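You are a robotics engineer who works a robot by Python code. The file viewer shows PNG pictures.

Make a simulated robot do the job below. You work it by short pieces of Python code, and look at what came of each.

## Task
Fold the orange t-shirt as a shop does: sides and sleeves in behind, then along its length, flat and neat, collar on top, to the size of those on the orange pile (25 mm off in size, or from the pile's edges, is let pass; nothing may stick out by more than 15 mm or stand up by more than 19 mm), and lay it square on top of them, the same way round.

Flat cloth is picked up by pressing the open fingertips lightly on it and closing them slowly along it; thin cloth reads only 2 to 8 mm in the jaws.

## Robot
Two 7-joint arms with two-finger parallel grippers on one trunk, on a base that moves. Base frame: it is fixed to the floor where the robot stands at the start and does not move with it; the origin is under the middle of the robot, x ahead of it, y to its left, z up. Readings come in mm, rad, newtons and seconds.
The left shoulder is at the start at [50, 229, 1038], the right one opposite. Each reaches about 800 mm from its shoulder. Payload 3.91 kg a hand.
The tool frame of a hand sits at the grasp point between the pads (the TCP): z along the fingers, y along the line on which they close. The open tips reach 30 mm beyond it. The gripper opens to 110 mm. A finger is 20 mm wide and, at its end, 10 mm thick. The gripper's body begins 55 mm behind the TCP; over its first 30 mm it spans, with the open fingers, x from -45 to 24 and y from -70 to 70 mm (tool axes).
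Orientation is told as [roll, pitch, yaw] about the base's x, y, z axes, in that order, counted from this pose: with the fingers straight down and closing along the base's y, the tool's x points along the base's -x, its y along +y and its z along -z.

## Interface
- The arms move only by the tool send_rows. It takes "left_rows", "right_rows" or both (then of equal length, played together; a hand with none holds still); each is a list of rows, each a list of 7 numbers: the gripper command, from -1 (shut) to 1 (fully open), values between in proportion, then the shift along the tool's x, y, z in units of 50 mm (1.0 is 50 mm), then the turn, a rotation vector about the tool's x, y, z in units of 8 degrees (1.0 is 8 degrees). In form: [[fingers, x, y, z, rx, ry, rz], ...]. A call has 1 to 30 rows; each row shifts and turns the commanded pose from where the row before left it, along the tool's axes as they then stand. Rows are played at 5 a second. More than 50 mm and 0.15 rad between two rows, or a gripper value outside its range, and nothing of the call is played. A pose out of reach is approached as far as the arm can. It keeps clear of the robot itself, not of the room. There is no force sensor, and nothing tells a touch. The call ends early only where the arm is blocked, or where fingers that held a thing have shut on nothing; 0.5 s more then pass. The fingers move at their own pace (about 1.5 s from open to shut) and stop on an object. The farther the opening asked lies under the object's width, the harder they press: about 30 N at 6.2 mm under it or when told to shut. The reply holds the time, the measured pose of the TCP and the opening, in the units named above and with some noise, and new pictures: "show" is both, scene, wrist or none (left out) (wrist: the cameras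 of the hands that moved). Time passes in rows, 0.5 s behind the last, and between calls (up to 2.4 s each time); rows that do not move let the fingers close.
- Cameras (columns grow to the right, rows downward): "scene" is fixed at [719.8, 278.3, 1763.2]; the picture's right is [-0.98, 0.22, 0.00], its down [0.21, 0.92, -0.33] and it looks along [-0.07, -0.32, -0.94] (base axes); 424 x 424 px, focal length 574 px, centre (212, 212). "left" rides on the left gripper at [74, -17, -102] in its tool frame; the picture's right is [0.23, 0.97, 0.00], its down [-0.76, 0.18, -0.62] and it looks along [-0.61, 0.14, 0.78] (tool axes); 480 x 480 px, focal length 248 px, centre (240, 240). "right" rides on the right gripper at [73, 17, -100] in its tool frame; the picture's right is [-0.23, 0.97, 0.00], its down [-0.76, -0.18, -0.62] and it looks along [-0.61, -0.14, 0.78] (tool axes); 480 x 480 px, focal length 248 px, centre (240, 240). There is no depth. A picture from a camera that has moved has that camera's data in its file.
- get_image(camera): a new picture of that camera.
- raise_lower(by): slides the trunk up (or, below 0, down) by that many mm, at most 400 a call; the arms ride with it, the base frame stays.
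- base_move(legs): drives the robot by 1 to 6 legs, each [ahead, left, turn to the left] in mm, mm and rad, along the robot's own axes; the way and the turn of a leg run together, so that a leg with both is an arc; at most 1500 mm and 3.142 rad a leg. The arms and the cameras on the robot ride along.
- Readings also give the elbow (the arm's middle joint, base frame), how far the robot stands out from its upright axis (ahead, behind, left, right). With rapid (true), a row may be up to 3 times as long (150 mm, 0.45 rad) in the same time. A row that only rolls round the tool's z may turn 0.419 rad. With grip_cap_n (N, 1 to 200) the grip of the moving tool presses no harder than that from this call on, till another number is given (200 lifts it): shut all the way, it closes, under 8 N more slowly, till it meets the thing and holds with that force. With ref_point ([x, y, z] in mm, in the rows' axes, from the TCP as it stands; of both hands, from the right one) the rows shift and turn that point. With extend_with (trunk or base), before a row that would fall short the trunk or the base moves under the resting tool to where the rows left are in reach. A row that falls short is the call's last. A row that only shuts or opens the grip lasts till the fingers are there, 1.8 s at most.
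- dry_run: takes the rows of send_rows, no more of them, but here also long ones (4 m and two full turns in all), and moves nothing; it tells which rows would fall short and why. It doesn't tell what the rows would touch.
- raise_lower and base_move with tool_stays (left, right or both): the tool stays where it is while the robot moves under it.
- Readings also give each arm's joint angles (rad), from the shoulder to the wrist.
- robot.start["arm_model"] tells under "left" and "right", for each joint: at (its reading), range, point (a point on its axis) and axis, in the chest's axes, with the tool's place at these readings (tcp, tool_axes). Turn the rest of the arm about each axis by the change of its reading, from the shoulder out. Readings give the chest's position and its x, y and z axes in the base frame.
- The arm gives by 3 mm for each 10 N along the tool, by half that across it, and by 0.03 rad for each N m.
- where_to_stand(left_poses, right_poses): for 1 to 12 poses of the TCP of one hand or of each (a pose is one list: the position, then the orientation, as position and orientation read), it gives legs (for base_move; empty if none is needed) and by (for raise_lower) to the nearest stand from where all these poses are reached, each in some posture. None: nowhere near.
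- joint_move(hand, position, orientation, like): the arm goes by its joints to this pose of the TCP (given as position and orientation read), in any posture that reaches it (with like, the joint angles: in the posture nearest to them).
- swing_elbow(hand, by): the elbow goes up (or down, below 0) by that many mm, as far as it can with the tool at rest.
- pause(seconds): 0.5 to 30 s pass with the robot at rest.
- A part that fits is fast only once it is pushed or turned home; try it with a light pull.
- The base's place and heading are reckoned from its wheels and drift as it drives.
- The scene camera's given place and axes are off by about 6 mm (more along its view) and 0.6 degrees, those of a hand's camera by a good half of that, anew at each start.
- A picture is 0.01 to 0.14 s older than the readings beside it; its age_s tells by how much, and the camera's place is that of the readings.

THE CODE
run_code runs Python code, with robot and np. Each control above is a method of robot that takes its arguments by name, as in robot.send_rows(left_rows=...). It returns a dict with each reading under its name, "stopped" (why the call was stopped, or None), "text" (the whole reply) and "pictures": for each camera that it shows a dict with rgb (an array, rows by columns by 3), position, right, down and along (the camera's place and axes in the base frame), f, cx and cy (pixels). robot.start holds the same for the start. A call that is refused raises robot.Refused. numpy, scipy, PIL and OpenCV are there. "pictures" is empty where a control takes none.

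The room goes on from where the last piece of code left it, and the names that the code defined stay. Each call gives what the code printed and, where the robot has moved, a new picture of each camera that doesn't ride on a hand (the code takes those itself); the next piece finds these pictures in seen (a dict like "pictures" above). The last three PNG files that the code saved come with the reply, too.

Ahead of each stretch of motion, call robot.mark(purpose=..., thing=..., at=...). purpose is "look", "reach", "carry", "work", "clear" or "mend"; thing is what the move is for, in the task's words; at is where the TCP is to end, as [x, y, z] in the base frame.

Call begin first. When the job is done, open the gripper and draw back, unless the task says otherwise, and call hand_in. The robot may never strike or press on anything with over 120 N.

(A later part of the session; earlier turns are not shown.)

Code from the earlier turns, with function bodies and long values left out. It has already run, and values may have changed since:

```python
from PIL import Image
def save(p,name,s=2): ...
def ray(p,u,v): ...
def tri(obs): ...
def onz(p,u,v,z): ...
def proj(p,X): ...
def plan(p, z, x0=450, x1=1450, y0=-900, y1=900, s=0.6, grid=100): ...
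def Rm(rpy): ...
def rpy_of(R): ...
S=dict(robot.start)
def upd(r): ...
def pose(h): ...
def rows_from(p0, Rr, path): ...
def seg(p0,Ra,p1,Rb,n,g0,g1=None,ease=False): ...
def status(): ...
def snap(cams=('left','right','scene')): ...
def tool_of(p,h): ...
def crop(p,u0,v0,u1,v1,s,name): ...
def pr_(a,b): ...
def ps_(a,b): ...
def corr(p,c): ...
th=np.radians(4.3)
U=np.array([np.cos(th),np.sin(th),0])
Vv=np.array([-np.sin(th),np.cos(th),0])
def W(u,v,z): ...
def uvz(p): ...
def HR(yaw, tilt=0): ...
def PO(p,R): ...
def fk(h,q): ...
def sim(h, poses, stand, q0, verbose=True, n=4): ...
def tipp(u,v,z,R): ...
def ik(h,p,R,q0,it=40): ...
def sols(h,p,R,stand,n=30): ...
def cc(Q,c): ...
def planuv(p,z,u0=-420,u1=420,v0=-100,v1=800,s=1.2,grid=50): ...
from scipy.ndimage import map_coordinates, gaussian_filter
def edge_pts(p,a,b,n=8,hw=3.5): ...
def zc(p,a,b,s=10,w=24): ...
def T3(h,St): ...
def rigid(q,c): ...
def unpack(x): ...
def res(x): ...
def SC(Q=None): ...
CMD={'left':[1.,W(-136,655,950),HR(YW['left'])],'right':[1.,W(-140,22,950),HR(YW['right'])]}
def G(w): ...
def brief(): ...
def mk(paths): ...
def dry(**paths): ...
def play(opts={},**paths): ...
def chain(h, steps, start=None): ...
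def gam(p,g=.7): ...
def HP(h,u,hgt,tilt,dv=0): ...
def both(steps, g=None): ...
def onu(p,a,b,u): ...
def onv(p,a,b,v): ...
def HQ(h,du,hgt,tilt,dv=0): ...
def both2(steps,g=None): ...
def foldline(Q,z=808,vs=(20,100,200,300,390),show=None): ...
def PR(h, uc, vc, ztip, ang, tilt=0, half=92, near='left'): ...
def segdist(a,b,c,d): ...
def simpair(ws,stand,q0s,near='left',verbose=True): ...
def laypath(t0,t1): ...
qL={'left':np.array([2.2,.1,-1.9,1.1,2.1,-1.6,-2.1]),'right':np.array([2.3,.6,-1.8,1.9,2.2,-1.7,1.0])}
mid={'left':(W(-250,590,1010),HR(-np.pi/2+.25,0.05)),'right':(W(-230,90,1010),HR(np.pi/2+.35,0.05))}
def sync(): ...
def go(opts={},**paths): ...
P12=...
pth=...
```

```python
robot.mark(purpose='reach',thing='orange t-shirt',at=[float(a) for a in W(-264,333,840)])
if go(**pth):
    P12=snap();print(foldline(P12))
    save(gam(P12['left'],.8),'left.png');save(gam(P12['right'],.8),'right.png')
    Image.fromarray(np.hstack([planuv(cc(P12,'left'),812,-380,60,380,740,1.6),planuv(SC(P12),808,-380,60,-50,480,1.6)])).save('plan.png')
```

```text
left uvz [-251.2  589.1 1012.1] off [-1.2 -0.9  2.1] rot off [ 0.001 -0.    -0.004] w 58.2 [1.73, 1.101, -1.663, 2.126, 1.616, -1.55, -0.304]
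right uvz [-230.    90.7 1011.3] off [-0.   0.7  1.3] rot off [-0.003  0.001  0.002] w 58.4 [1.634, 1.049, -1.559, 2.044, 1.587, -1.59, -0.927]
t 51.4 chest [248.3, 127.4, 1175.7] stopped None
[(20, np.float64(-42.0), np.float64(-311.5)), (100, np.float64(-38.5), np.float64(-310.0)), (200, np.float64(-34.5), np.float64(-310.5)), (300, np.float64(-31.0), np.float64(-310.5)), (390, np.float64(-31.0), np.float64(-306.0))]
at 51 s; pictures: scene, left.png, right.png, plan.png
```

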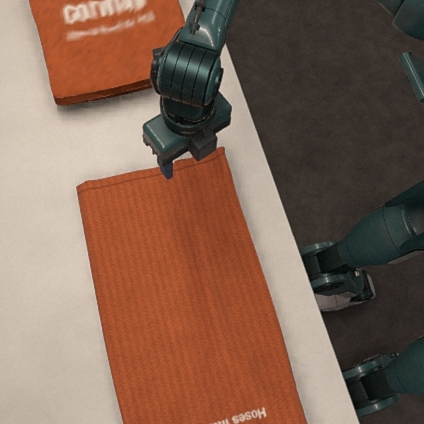

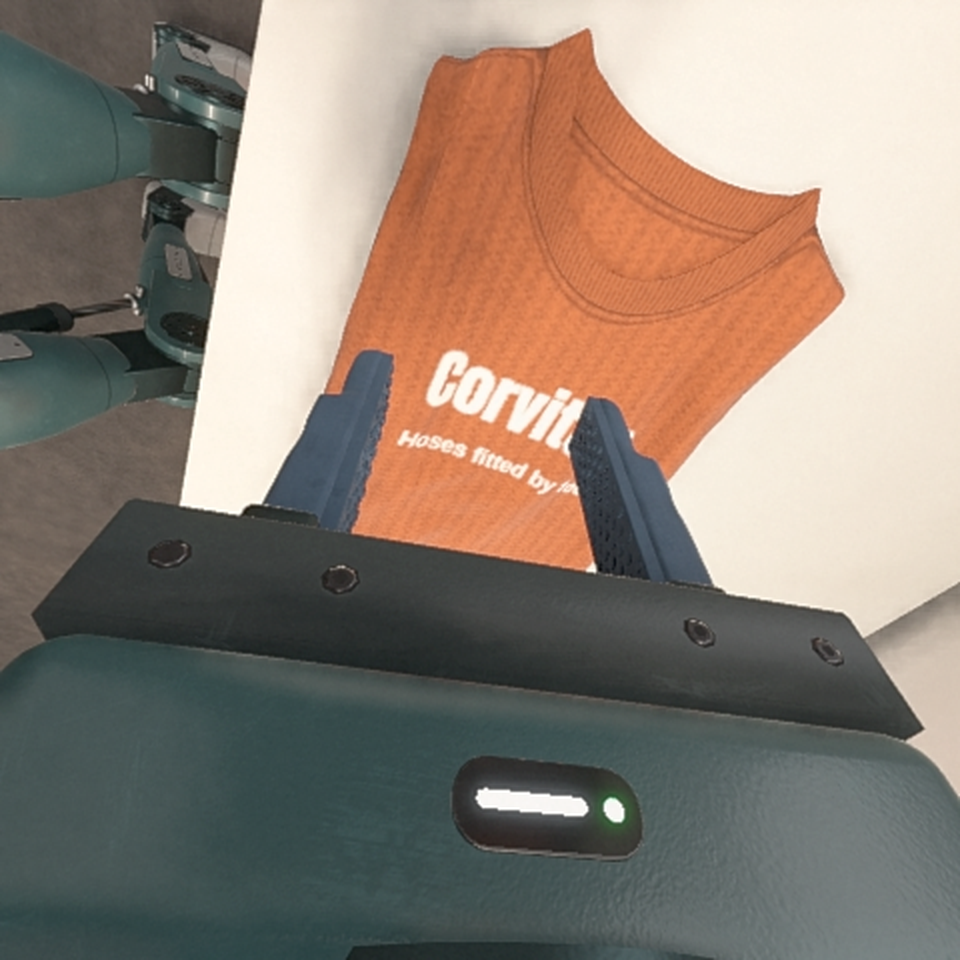

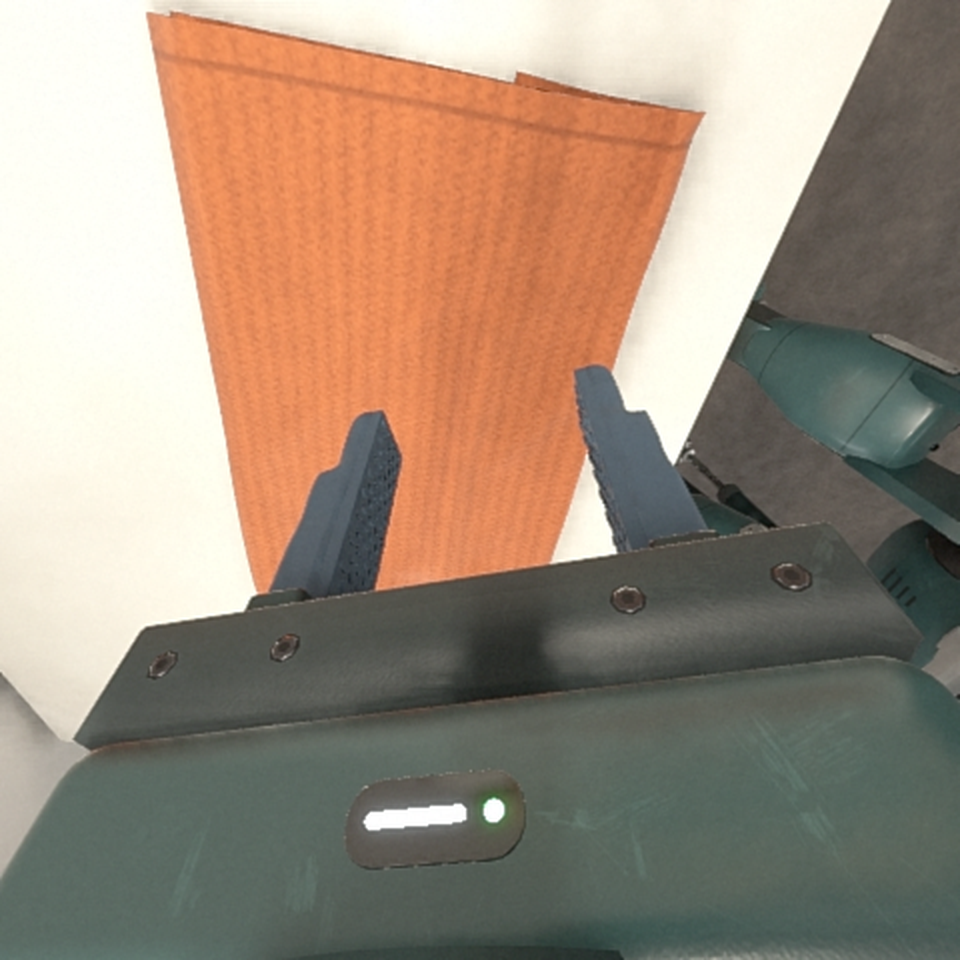

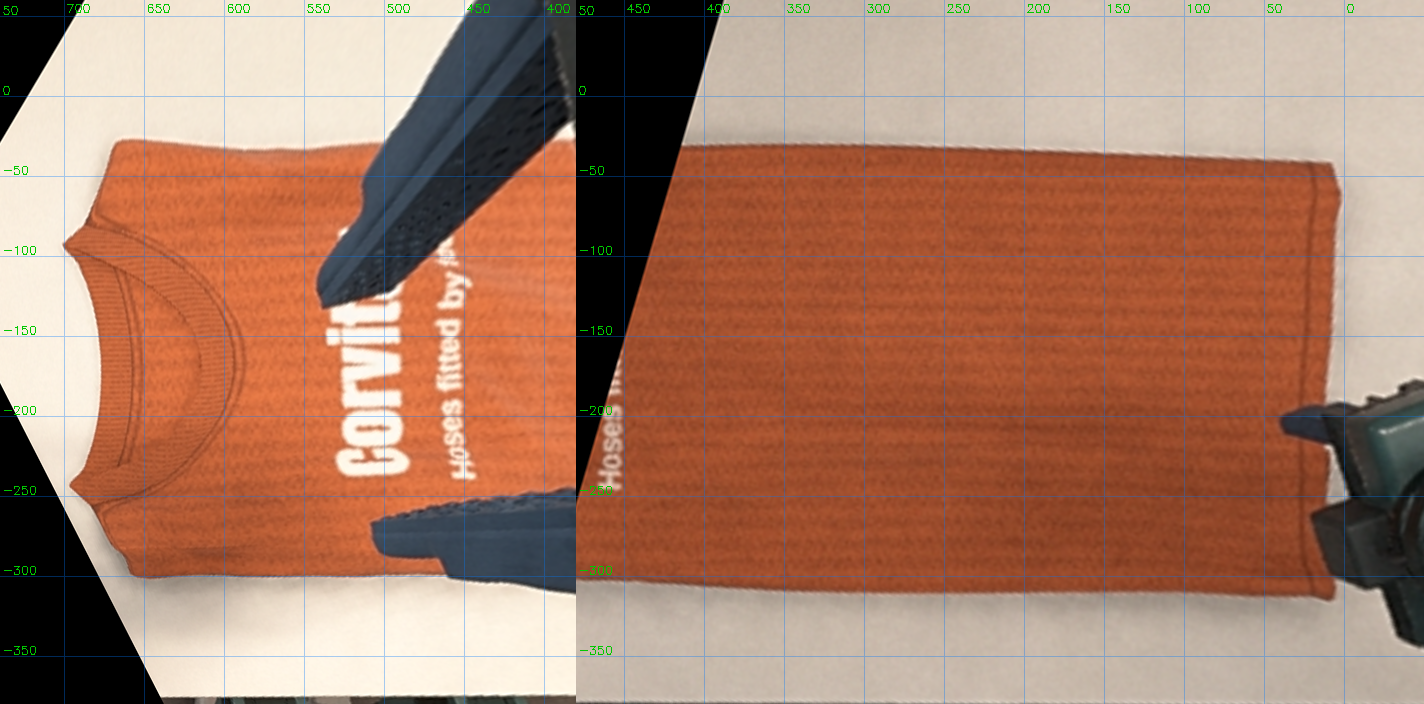

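```python
sync()
A0=-0.018;UC,VC=-169.5,333
tgt={h:PR(h,UC,VC,880,A0) for h in('left','right')}
pth={h:chain(h,[(G(60),*tgt[h],12,True)]) for h in tgt}
robot.mark(purpose='reach',thing='orange t-shirt',at=[float(a) for a in PR('left',UC,VC,805,A0)[0]])
if go(**pth):
    P13=snap();save(gam(P13['left'],.8),'left.png');save(gam(P13['right'],.8),'right.png')
    Image.fromarray(np.vstack([planuv(cc(P13,'left'),810,-380,60,50,620,1.4),planuv(cc(P13,'right'),807,-380,60,50,620,1.4)])).save('plan.png')
```

```text
left uvz [-260.7  335.2  909.1] off [ 0.8  0.5 -0.9] rot off [-0.001 -0.002  0.004] w 58.2 [1.484, 0.271, -1.723, 1.801, 1.447, -1.419, 1.534]
right uvz [-78.  332.4 910.2] off [-0.5  1.   0.2] rot off [ 0.002 -0.006  0.005] w 58.4 [1.456, 0.049, -1.637, 0.93, 1.52, -1.44, -2.239]
t 54.3 chest [248.3, 127.4, 1176.1] stopped None
at 54 s; pictures: scene, left.png, right.png, plan.png
```

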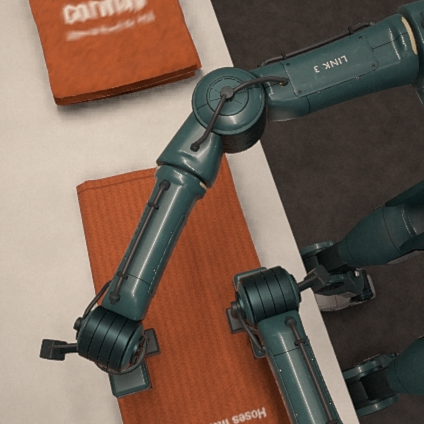

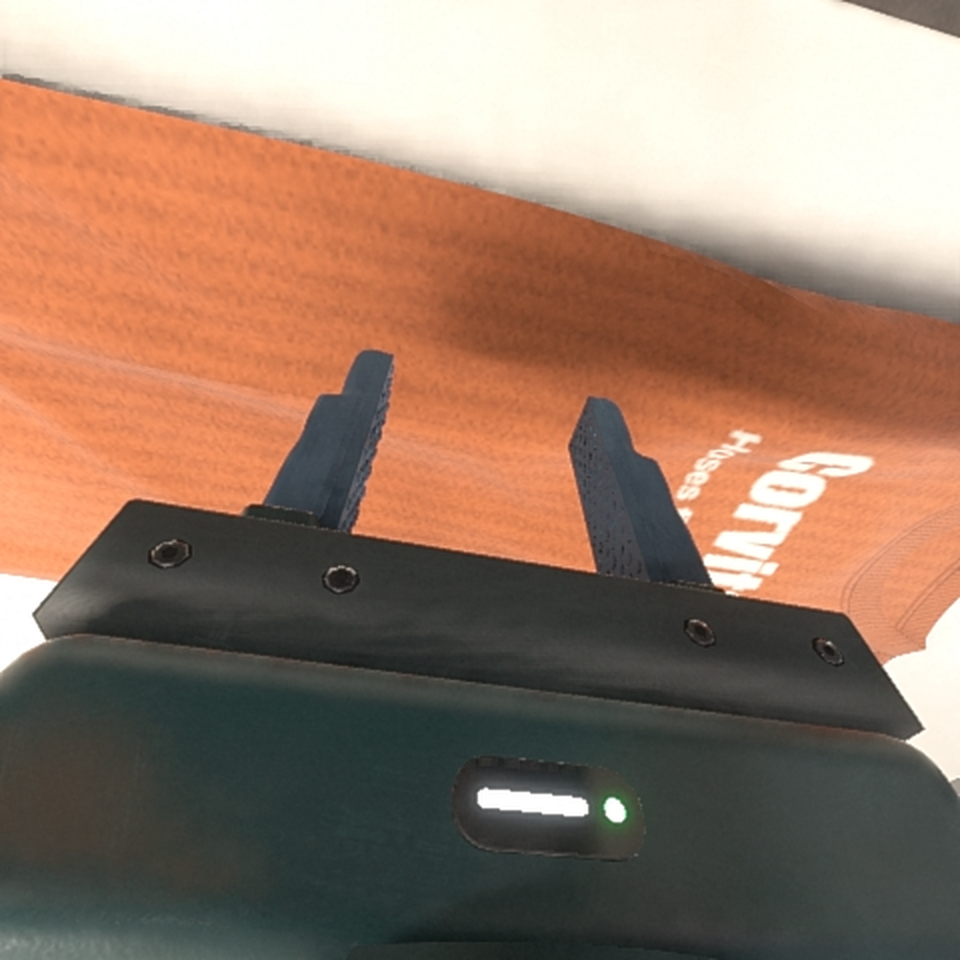

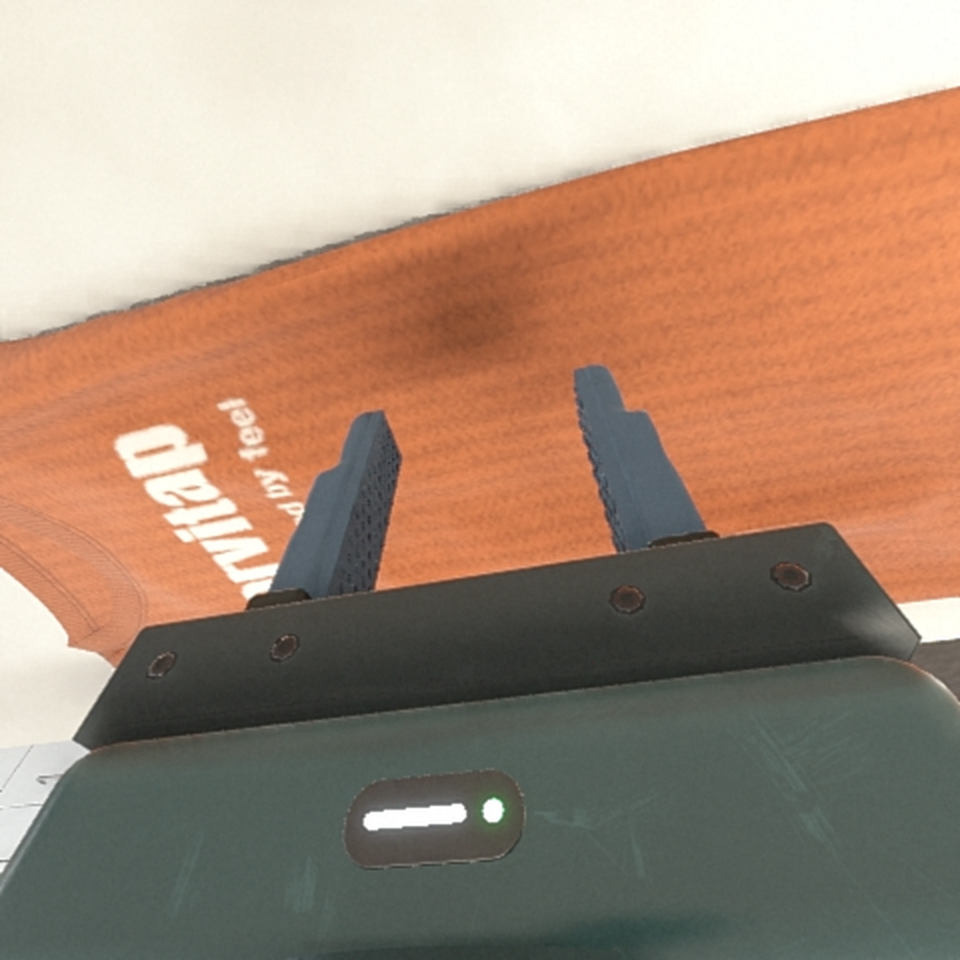

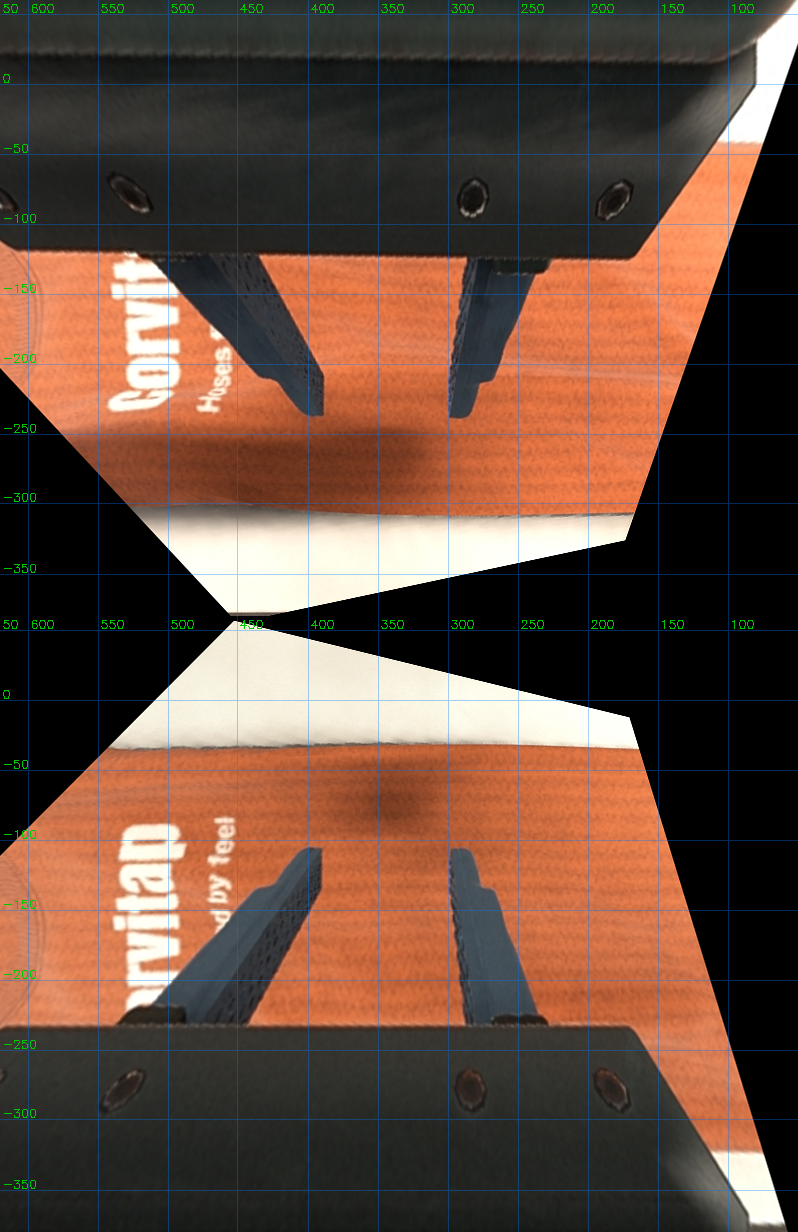

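```python
from scipy.ndimage import uniform_filter
def sweep(cams,zs,box,s=1.,win=25):
    u0,u1,v0,v1=box;best=None;sc=[]
    for z in zs:
        ims=[]
        for p in cams:
            I=planuv(p,z,u0,u1,v0,v1,s,grid=0).astype(float);m=(I[...,0]>1.15*I[...,2])|(I.min(-1)>190)
            g=np.log(I[...,1]+5);g=gaussian_filter(g,1)-gaussian_filter(g,6);ims.append((g,uniform_filter(m*1.,win)>.98))
        tot=0;n=0
        for i in range(len(ims)):
            for j in range(i):
                a,b_=ims[i][0],ims[j][0];m=ims[i][1]&ims[j][1]
                tot=tot+m*uniform_filter(a*b_,win)/np.sqrt(uniform_filter(a*a,win)*uniform_filter(b_*b_,win)+1e-12);n=n+m
        sc.append(tot/np.maximum(n,1))
    sc=np.array(sc);return np.array(zs)[sc.argmax(0)],sc.max(0)
def showh(Z,Q,box,step=25,thr=.45,s=1.):
    u0,u1,v0,v1=box
    vs=np.arange(v1-10,v0,-step);print('   v '+' '.join('%4d'%v for v in vs))
    for u in np.arange(u1-10,u0,-step):
        print('%4d '%u+' '.join(('%4d'%Z[int((u1-u)*s),int((v1-v)*s)]) if Q[int((u1-u)*s),int((v1-v)*s)]>thr else '   .' for v in vs))
box=(-320,-20,250,700)
Z,Q=sweep([cc(P12,'left'),cc(P13,'left'),cc(P13,'right')],np.arange(798,836,1.),box);showh(Z,Q,box,thr=.35)
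for nm,a,b_,c_ in[('C',(427,398),(798,454),None),('H',(399,442),(733,431),None),('fcol',(821,188),(926,649),None)]:
    x,e=tri([(cc(P12,'left'),a[0]/2,a[1]/2),(cc(P13,'left'),b_[0]/2,b_[1]/2)]);print(nm,uvz(x),e)
x,e=tri([(cc(P12,'left'),590/2,28/2),(cc(P13,'right'),68/2,646/2)]);print('ncol',uvz(x),e)
```

```text
v  690  665  640  615  590  565  540  515  490  465  440  415  390  365  340  315  290  265
 -30    .    .    .    .    .    .    .    .    .    .    .    .    .    .    .    .    .    .
 -55    .    .    .    .    .    .  798    .    .    .    .    .  805    .    .    .    .    .
 -80  804    .    .    .    .    .    .    .    .    .    .  801  801    .    .    .    .    .
-105  804  804    .    .    .  817    .    .    .    .    .    .    .  801    .    .    .    .
-130    .    .  804    .    .  817    .    .    .  818    .    .    .    .  809  809    .    .
-155    .    .    .  805    .  815  814  815  816    .    .    .  811  821  818  801    .    .
-180    .  799  804  835    .  815  813  814  813    .    .    .    .  835  827  809    .    .
-205  799  799    .  798    .  814    .  813  813  813    .  825  824  823  823  803    .    .
-230  798  817    .  799  801    .  818  817    .  825    .  798  798  816  800    .    .    .
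-255    .    .    .    .    .    .    .    .    .    .    .    .    .    .    .    .    .    .
-280    .    .    .    .    .    .    .    .    .    .    .    .    .    .    .    .    .    .
-305    .    .    .    .    .    .    .    .    .    .    .    .    .    .    .    .    .    .
C [-235.026  492.609  820.3  ] [1.2, 1.2]
H [-240.773  453.529  823.8  ] [0.0, 0.0]
fcol [-88.184 702.389 804.3  ] [0.3, 0.3]
ncol [-243.746  696.737  803.4  ] [2.4, 2.4]
at 54 s; pictures: none, as the robot has not moved
```

```python
ZP={'left':803.,'right':801.}
pth={h:chain(h,[(G(66),*PR(h,UC,VC,822,A0),3,True),(None,*PR(h,UC,VC,ZP[h],A0),3)]) for h in tgt}
go(**pth)
P14=snap();save(gam(P14['left'],.8),'left.png');save(gam(P14['right'],.8),'right.png')
```

```text
left uvz [-260.8  334.2  836.1] off [ 0.7 -0.5  3.1] rot off [ 0.    -0.003  0.004] w 66.2 [1.367, 0.239, -1.824, 1.709, 1.323, -1.306, 1.515]
right uvz [-77.9 331.9 833.8] off [-0.4  0.5  2.8] rot off [ 0.003 -0.007  0.005] w 64.4 [1.319, -0.007, -1.663, 0.791, 1.45, -1.325, -2.304]
t 55.8 chest [247.5, 127.4, 1175.7] stopped None
at 56 s; pictures: scene, left.png, right.png
```

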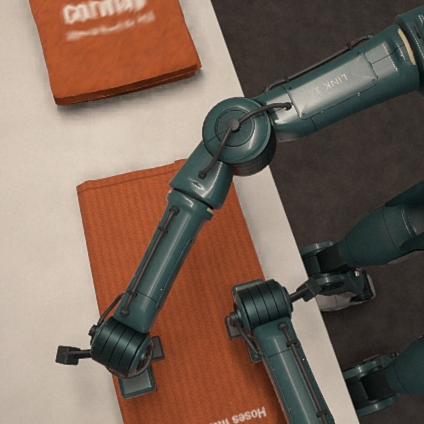

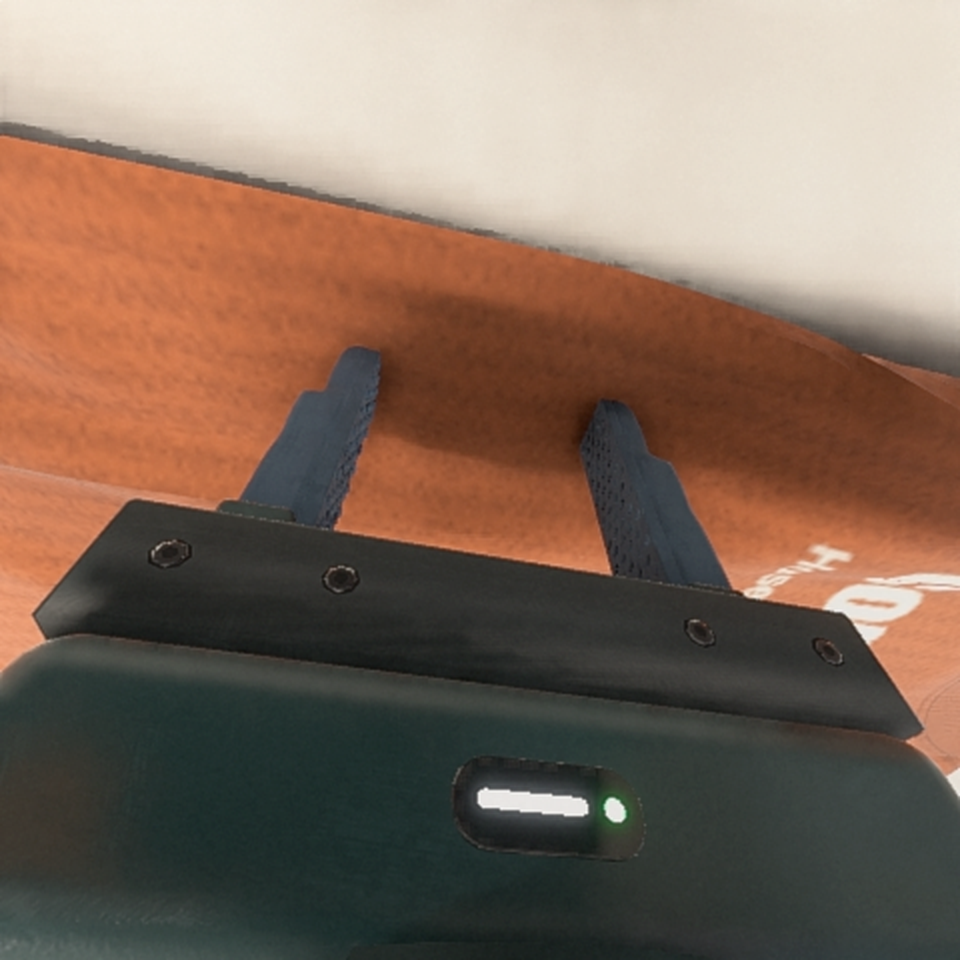

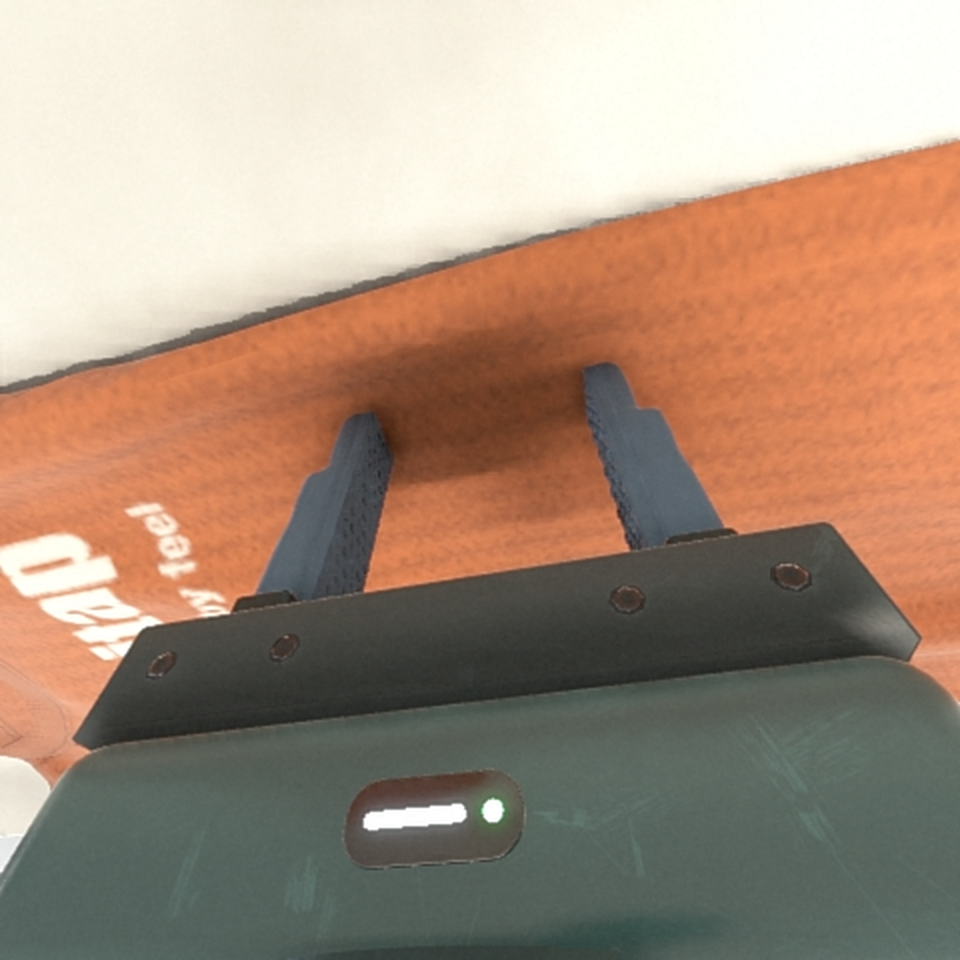

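```python
robot.mark(purpose='work',thing='orange t-shirt',at=[float(a) for a in PR('left',-250,338,1210,-2.5)[0]])
play(**{h:chain(h,[(G(0),None,None,16),(None,None,None,3)]) for h in tgt})
P15=snap();save(gam(P15['left'],.8),'left.png');save(gam(P15['right'],.8),'right.png')
```

```text
left uvz [-260.5  333.3  836.3] off [ 0.9 -1.4  3.3] rot off [ 0.    -0.002 -0.001] w 6.4 [1.365, 0.236, -1.82, 1.705, 1.323, -1.311, 1.508]
right uvz [-78.1 332.9 833.9] off [-0.5  1.5  2.9] rot off [ 0.002 -0.002  0.003] w 6.9 [1.318, -0.016, -1.658, 0.777, 1.449, -1.332, -2.307]
t 63.0 chest [247.5, 127.2, 1175.4] stopped None
at 63 s; pictures: scene, left.png, right.png
```

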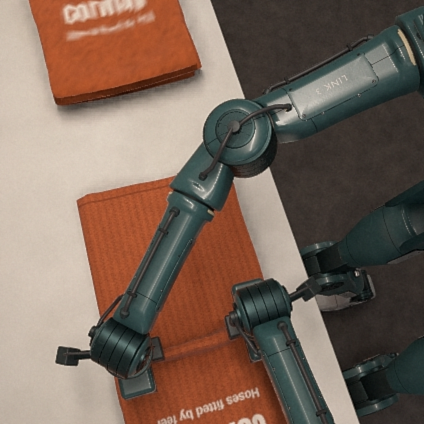

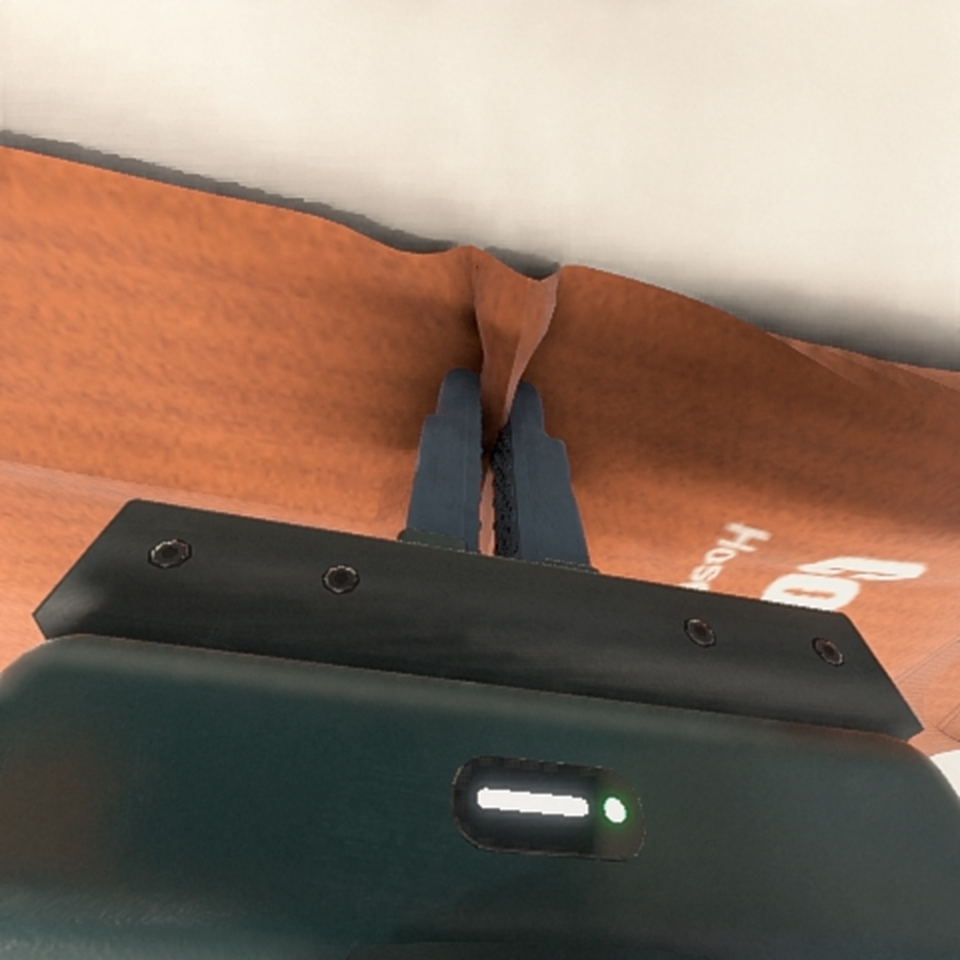

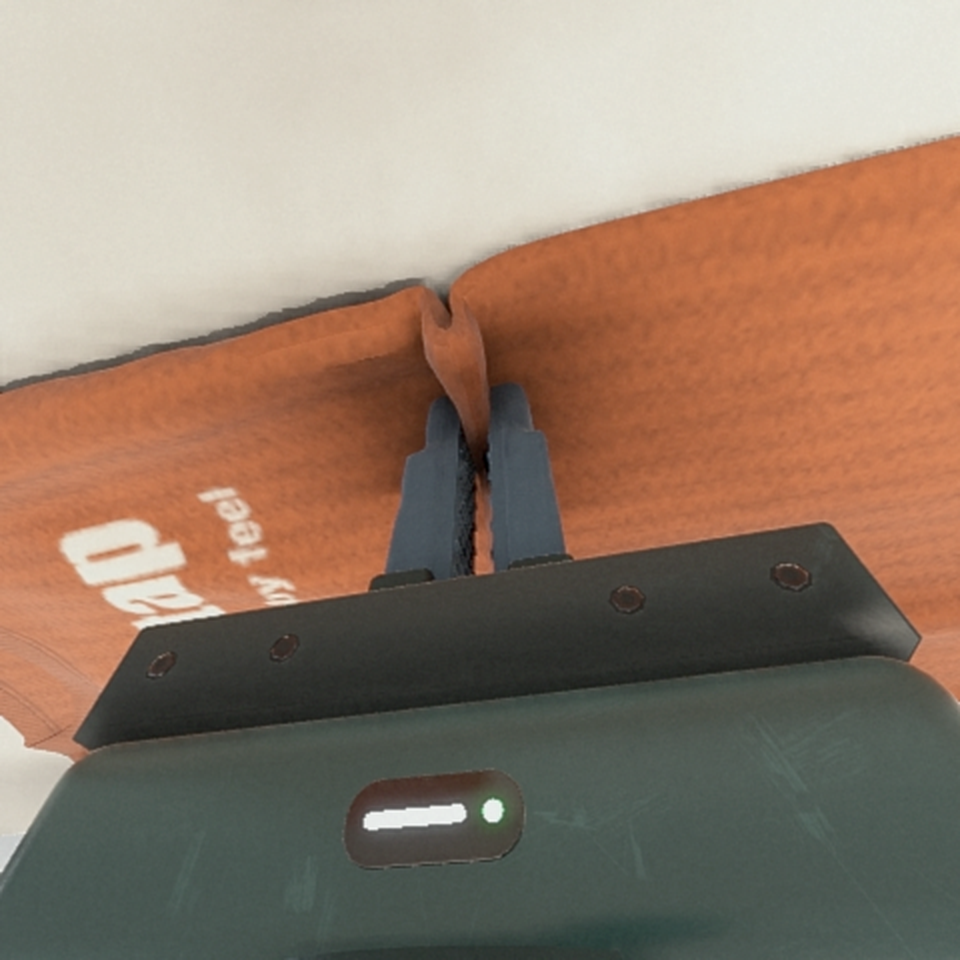

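```python
def pair(steps,g=None,half=93):
    return {h:chain(h,[(g,*PR(h,u,v,z,a,t,half),n) for u,v,z,a,t,n in steps]) for h in('left','right')}
lift=[(UC,VC,825,A0,0,2),(-171,318,950,A0,0,6),(-176,290,1100,A0,0,7),(-190,283,1160,A0,0,4),(-200,283,1180,A0,0,2)]
if go(**pair(lift)):
    P16=snap();save(gam(P16['left'],.8),'left.png');save(gam(P16['right'],.8),'right.png');save(P16['scene'],'scene.png')
```

```text
left uvz [-291.9  284.4 1209.5] off [ 1.1 -0.3 -0.5] rot off [ 0.002  0.    -0.   ] w 6.0 [2.073, 0.089, -1.407, 1.531, 2.072, -1.78, 1.518]
right uvz [-107.3  280.5 1209.5] off [-0.3 -0.8 -0.5] rot off [ 0.005 -0.002  0.001] w 6.9 [1.969, 0.166, -1.496, 0.972, 1.829, -1.895, -2.26]
t 67.7 chest [248.9, 127.6, 1176.4] stopped None
at 68 s; pictures: scene, left.png, right.png, scene.png
```

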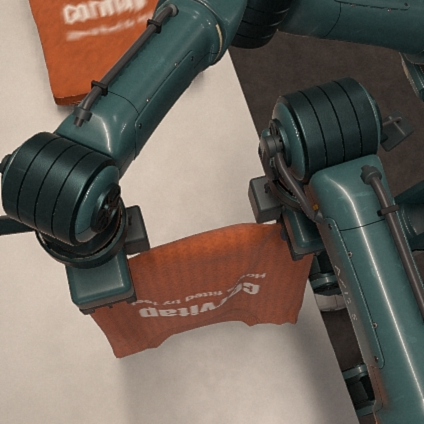

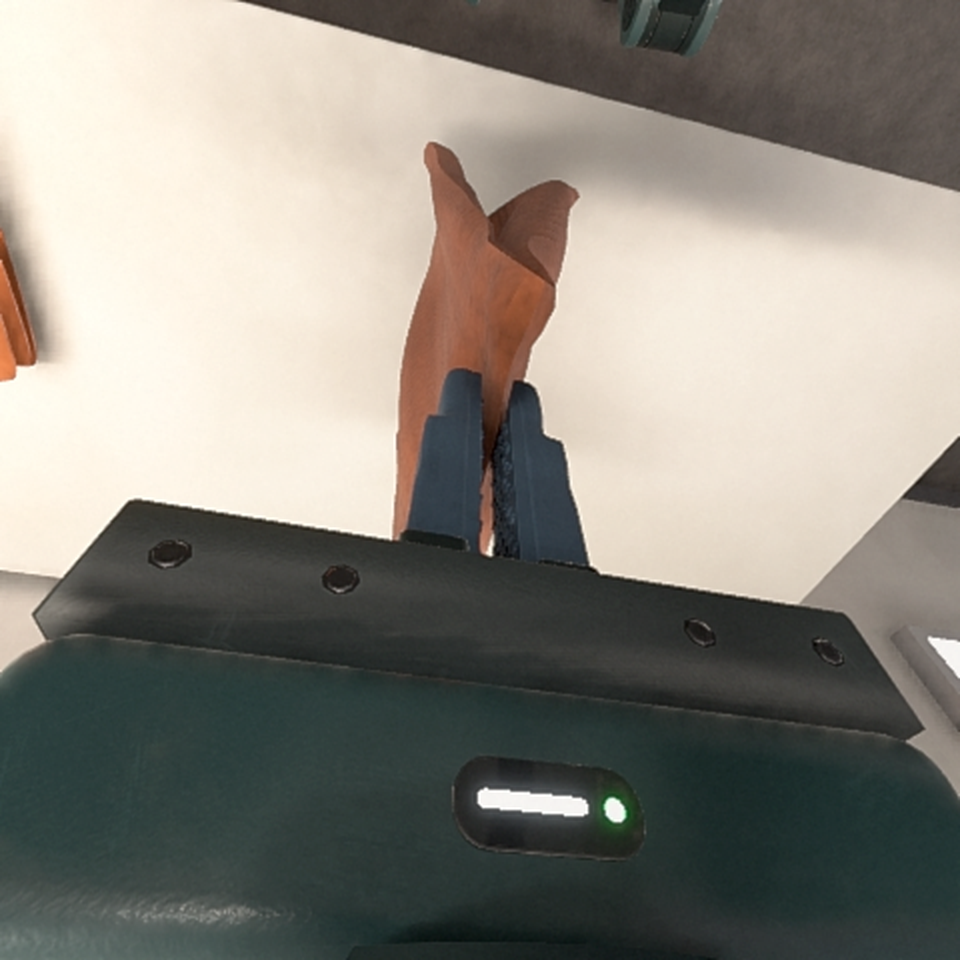

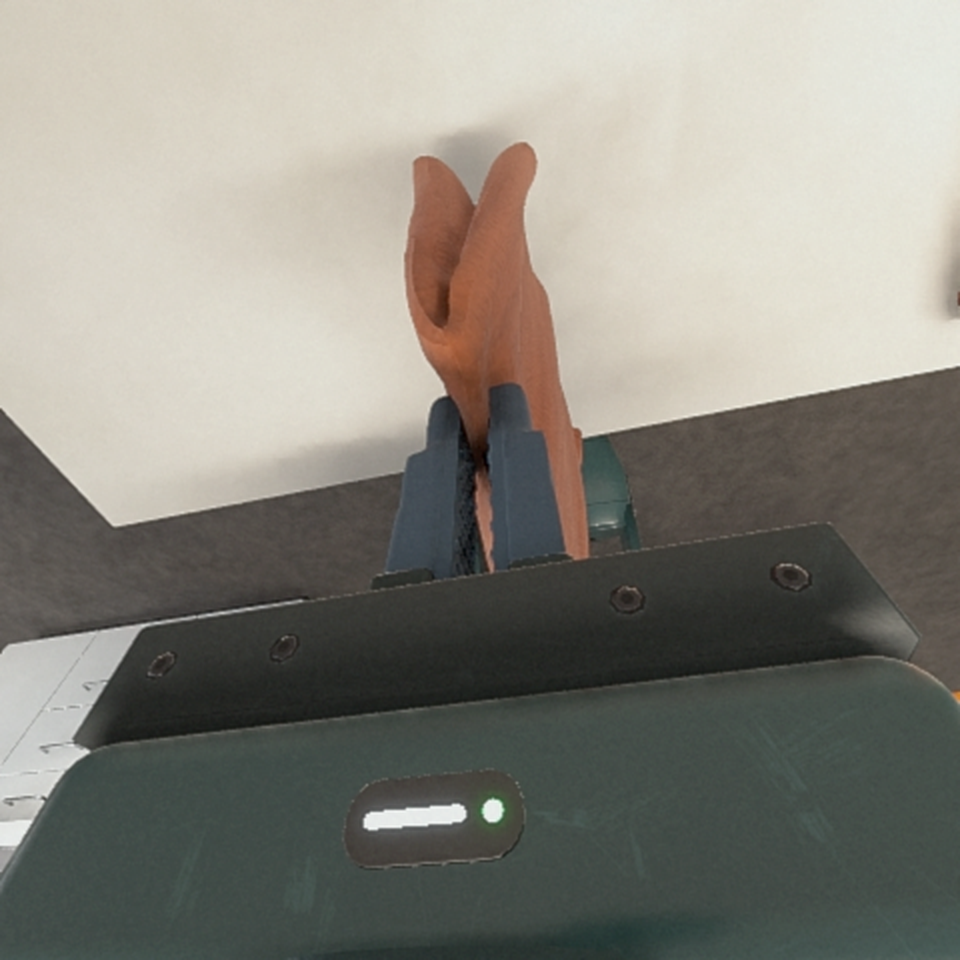

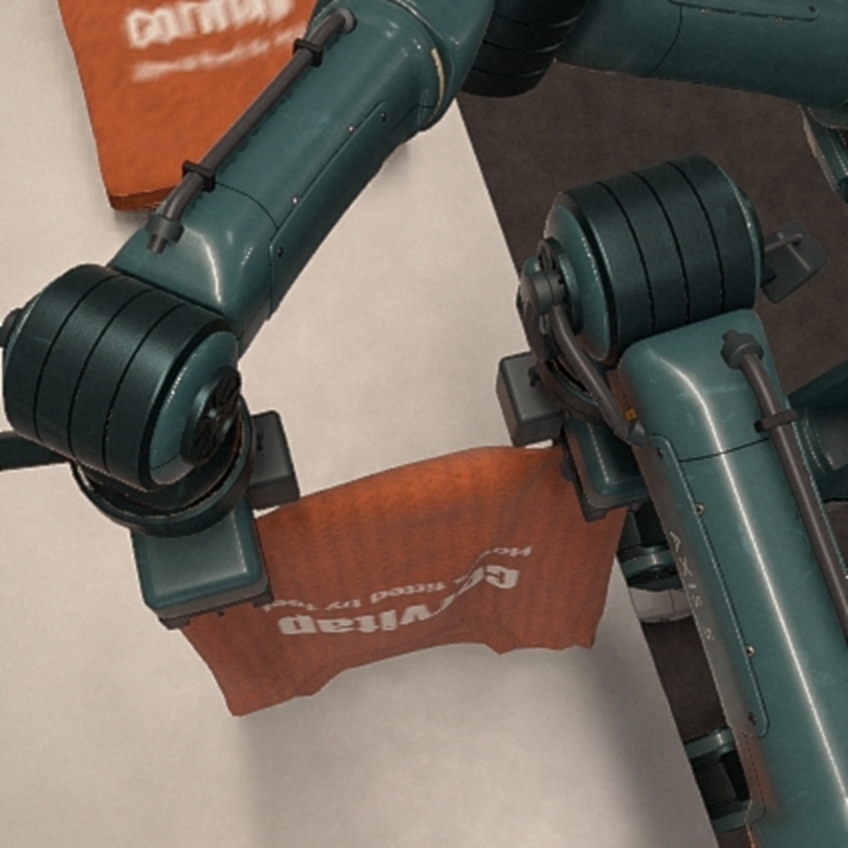

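```python
from scipy.interpolate import PchipInterpolator
key=np.array([(0,-200,283,1180),(.16,-235,300,1203),(.38,-250,325,1210),(.6,-250,338,1210),(.8,-240,350,1210),(1,-222,370,1210)],float)
f=PchipInterpolator(key[:,0],key[:,1:]);n=29;turnp={h:[] for h in('left','right')}
for i in range(1,n+1):
    t=i/n;s=.3*t+.7*(3*t*t-2*t**3);u,v,z=f(s)
    for h in turnp:turnp[h].append((G(0),*PR(h,u,v,z,A0+(-np.pi-A0)*s,0,93)))
print(robot.dry_run(**mk(turnp))['text'])
st1=[(-177,-495,1205,-np.pi,.1),(-177,-420,1110,-np.pi,.35),(-177,-340,1035,-np.pi,.48)]
st2=[(-177,-340,1035,-np.pi,.48),(-177,-250,940,-np.pi,.62),(-177,-174,865,-np.pi,.75),(-177,-130,890,-np.pi,.75),(-177,-150,1000,-np.pi,.2)]
for hd,ub,va,vb in[(0,-615,-380,-130),(-.15,-615,-320,-70),(-.15,-615,-320,-110)]:
    b=W(ub,va,0);q,w=simpair(st1,(b[0],b[1],th+hd,1176),qL);print(w)
    b=W(ub,vb,0);q,w=simpair(st2,(b[0],b[1],th+hd,1176),q);print(hd,va,vb,w)
```

```text
every row is in reach
[-177.   -495.   1205.     -3.14    0.1 ]  | l e23 m0.00 j2 q4 0.27 q7 -2.39 | r e0 m0.27 j6 q4 1.81 q7 1.21 d 125
[-177.   -420.   1110.     -3.14    0.35]  | l e0 m0.54 j6 q4 1.13 q7 -2.16 | r e0 m0.36 j6 q4 1.75 q7 1.40 d 146
[-177.   -340.   1035.     -3.14    0.48]  | l e0 m0.69 j6 q4 1.41 q7 -2.26 | r e0 m0.18 j2 q4 1.48 q7 1.51 d 138
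[ 22.63   0.   125.37]
[-177.   -340.   1035.     -3.14    0.48]  | l e0 m0.12 j2 q4 0.67 q7 -2.22 | r e0 m0.36 j4 q4 2.15 q7 1.37 d 143
[-177.   -250.    940.     -3.14    0.62]  | l e0 m0.54 j2 q4 1.16 q7 -2.23 | r e0 m0.40 j6 q4 1.92 q7 1.62 d 150
[-177.   -174.    865.     -3.14    0.75]  | l e0 m0.52 j7 q4 1.25 q7 -2.49 | r e0 m0.20 j2 q4 1.51 q7 1.65 d 134
[-177.   -130.    890.     -3.14    0.75]  | l e0 m0.51 j7 q4 1.34 q7 -2.49 | r e0 m0.09 j2 q4 1.37 q7 1.62 d 126
[-177.   -150.   1000.     -3.14    0.2 ]  | l e0 m0.53 j6 q4 1.22 q7 -2.12 | r e0 m0.47 j6 q4 1.88 q7 1.61 d 151
0 -380 -130 [  0.06   0.09 126.01]
[-177.   -495.   1205.     -3.14    0.1 ]  | l e24 m0.00 j2 q4 0.19 q7 -2.32 | r e0 m0.27 j6 q4 1.75 q7 1.01 d 133
[-177.   -420.   1110.     -3.14    0.35]  | l e0 m0.56 j6 q4 1.19 q7 -2.02 | r e0 m0.37 j6 q4 1.78 q7 1.25 d 161
[-177.   -340.   1035.     -3.14    0.48]  | l e0 m0.75 j6 q4 1.52 q7 -2.09 | r e0 m0.21 j2 q4 1.57 q7 1.41 d 157
[ 24.38   0.   132.69]
[-177.   -340.   1035.     -3.14    0.48]  | l e0 m0.14 j2 q4 0.62 q7 -2.14 | r e0 m0.37 j6 q4 2.09 q7 1.17 d 151
[-177.   -250.    940.     -3.14    0.62]  | l e0 m0.60 j2 q4 1.20 q7 -2.08 | r e0 m0.40 j6 q4 1.92 q7 1.48 d 163
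[-177.   -174.    865.     -3.14    0.75]  | l e0 m0.70 j7 q4 1.35 q7 -2.31 | r e0 m0.21 j2 q4 1.58 q7 1.56 d 154
[-177.   -130.    890.     -3.14    0.75]  | l e0 m0.69 j7 q4 1.46 q7 -2.32 | r e0 m0.11 j2 q4 1.47 q7 1.55 d 150
[-177.   -150.   1000.     -3.14    0.2 ]  | l e0 m0.57 j6 q4 1.26 q7 -1.98 | r e0 m0.47 j6 q4 1.90 q7 1.46 d 164
-0.15 -320 -70 [  0.05   0.11 149.63]
[-177.   -495.   1205.     -3.14    0.1 ]  | l e24 m0.00 j2 q4 0.19 q7 -2.32 | r e0 m0.27 j6 q4 1.75 q7 1.01 d 133
[-177.   -420.   1110.     -3.14    0.35]  | l e0 m0.56 j6 q4 1.19 q7 -2.02 | r e0 m0.37 j6 q4 1.78 q7 1.25 d 161
[-177.   -340.   1035.     -3.14    0.48]  | l e0 m0.75 j6 q4 1.52 q7 -2.09 | r e0 m0.21 j2 q4 1.57 q7 1.41 d 157
[ 24.38   0.   132.69]
[-177.   -340.   1035.     -3.14    0.48]  | l e0 m0.33 j2 q4 0.89 q7 -2.05 | r e0 m0.39 j6 q4 2.05 q7 1.24 d 160
[-177.   -250.    940.     -3.14    0.62]  | l e0 m0.72 j2 q4 1.32 q7 -2.08 | r e0 m0.40 j6 q4 1.84 q7 1.50 d 163
[-177.   -174.    865.     -3.14    0.75]  | l e0 m0.64 j7 q4 1.42 q7 -2.36 | r e0 m0.12 j2 q4 1.45 q7 1.55 d 150
[-177.   -130.    890.     -3.14    0.75]  | l e0 m0.62 j7 q4 1.51 q7 -2.38 | r e0 m0.01 j2 q4 1.31 q7 1.52 d 143
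[-177.   -150.   1000.     -3.14    0.2 ]  | l e0 m0.55 j6 q4 1.37 q7 -1.99 | r e0 m0.44 j6 q4 1.81 q7 1.50 d 163
-0.15 -320 -110 [  0.07   0.01 143.06]
at 69 s; pictures: scene
```

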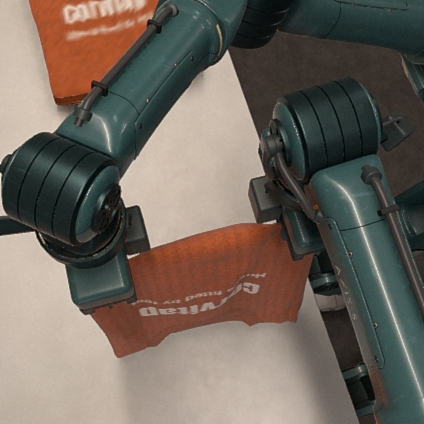

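```python
robot.mark(purpose='carry',thing='orange t-shirt',at=[float(a) for a in PR('left',-177,-174,865,-np.pi,.75)[0]])
if go(**turnp):
    P17=snap();save(gam(P17['left'],.8),'left.png');save(gam(P17['right'],.8),'right.png');save(P17['scene'],'scene.png')
```

```text
left uvz [-128.1  369.9 1238.8] off [ 0.9 -0.1 -1.2] rot off [0.004 0.    0.001] w 6.0 [2.08, 0.101, -1.59, 0.935, 1.97, -1.892, -2.248]
right uvz [-315.8  369.2 1239.2] off [-0.8 -0.8 -0.8] rot off [0.003 0.    0.003] w 6.7 [2.512, 0.154, -1.798, 1.595, 2.496, -1.534, 1.309]
t 74.9 chest [248.7, 127.6, 1175.9] stopped None
at 75 s; pictures: scene, left.png, right.png, scene.png
```

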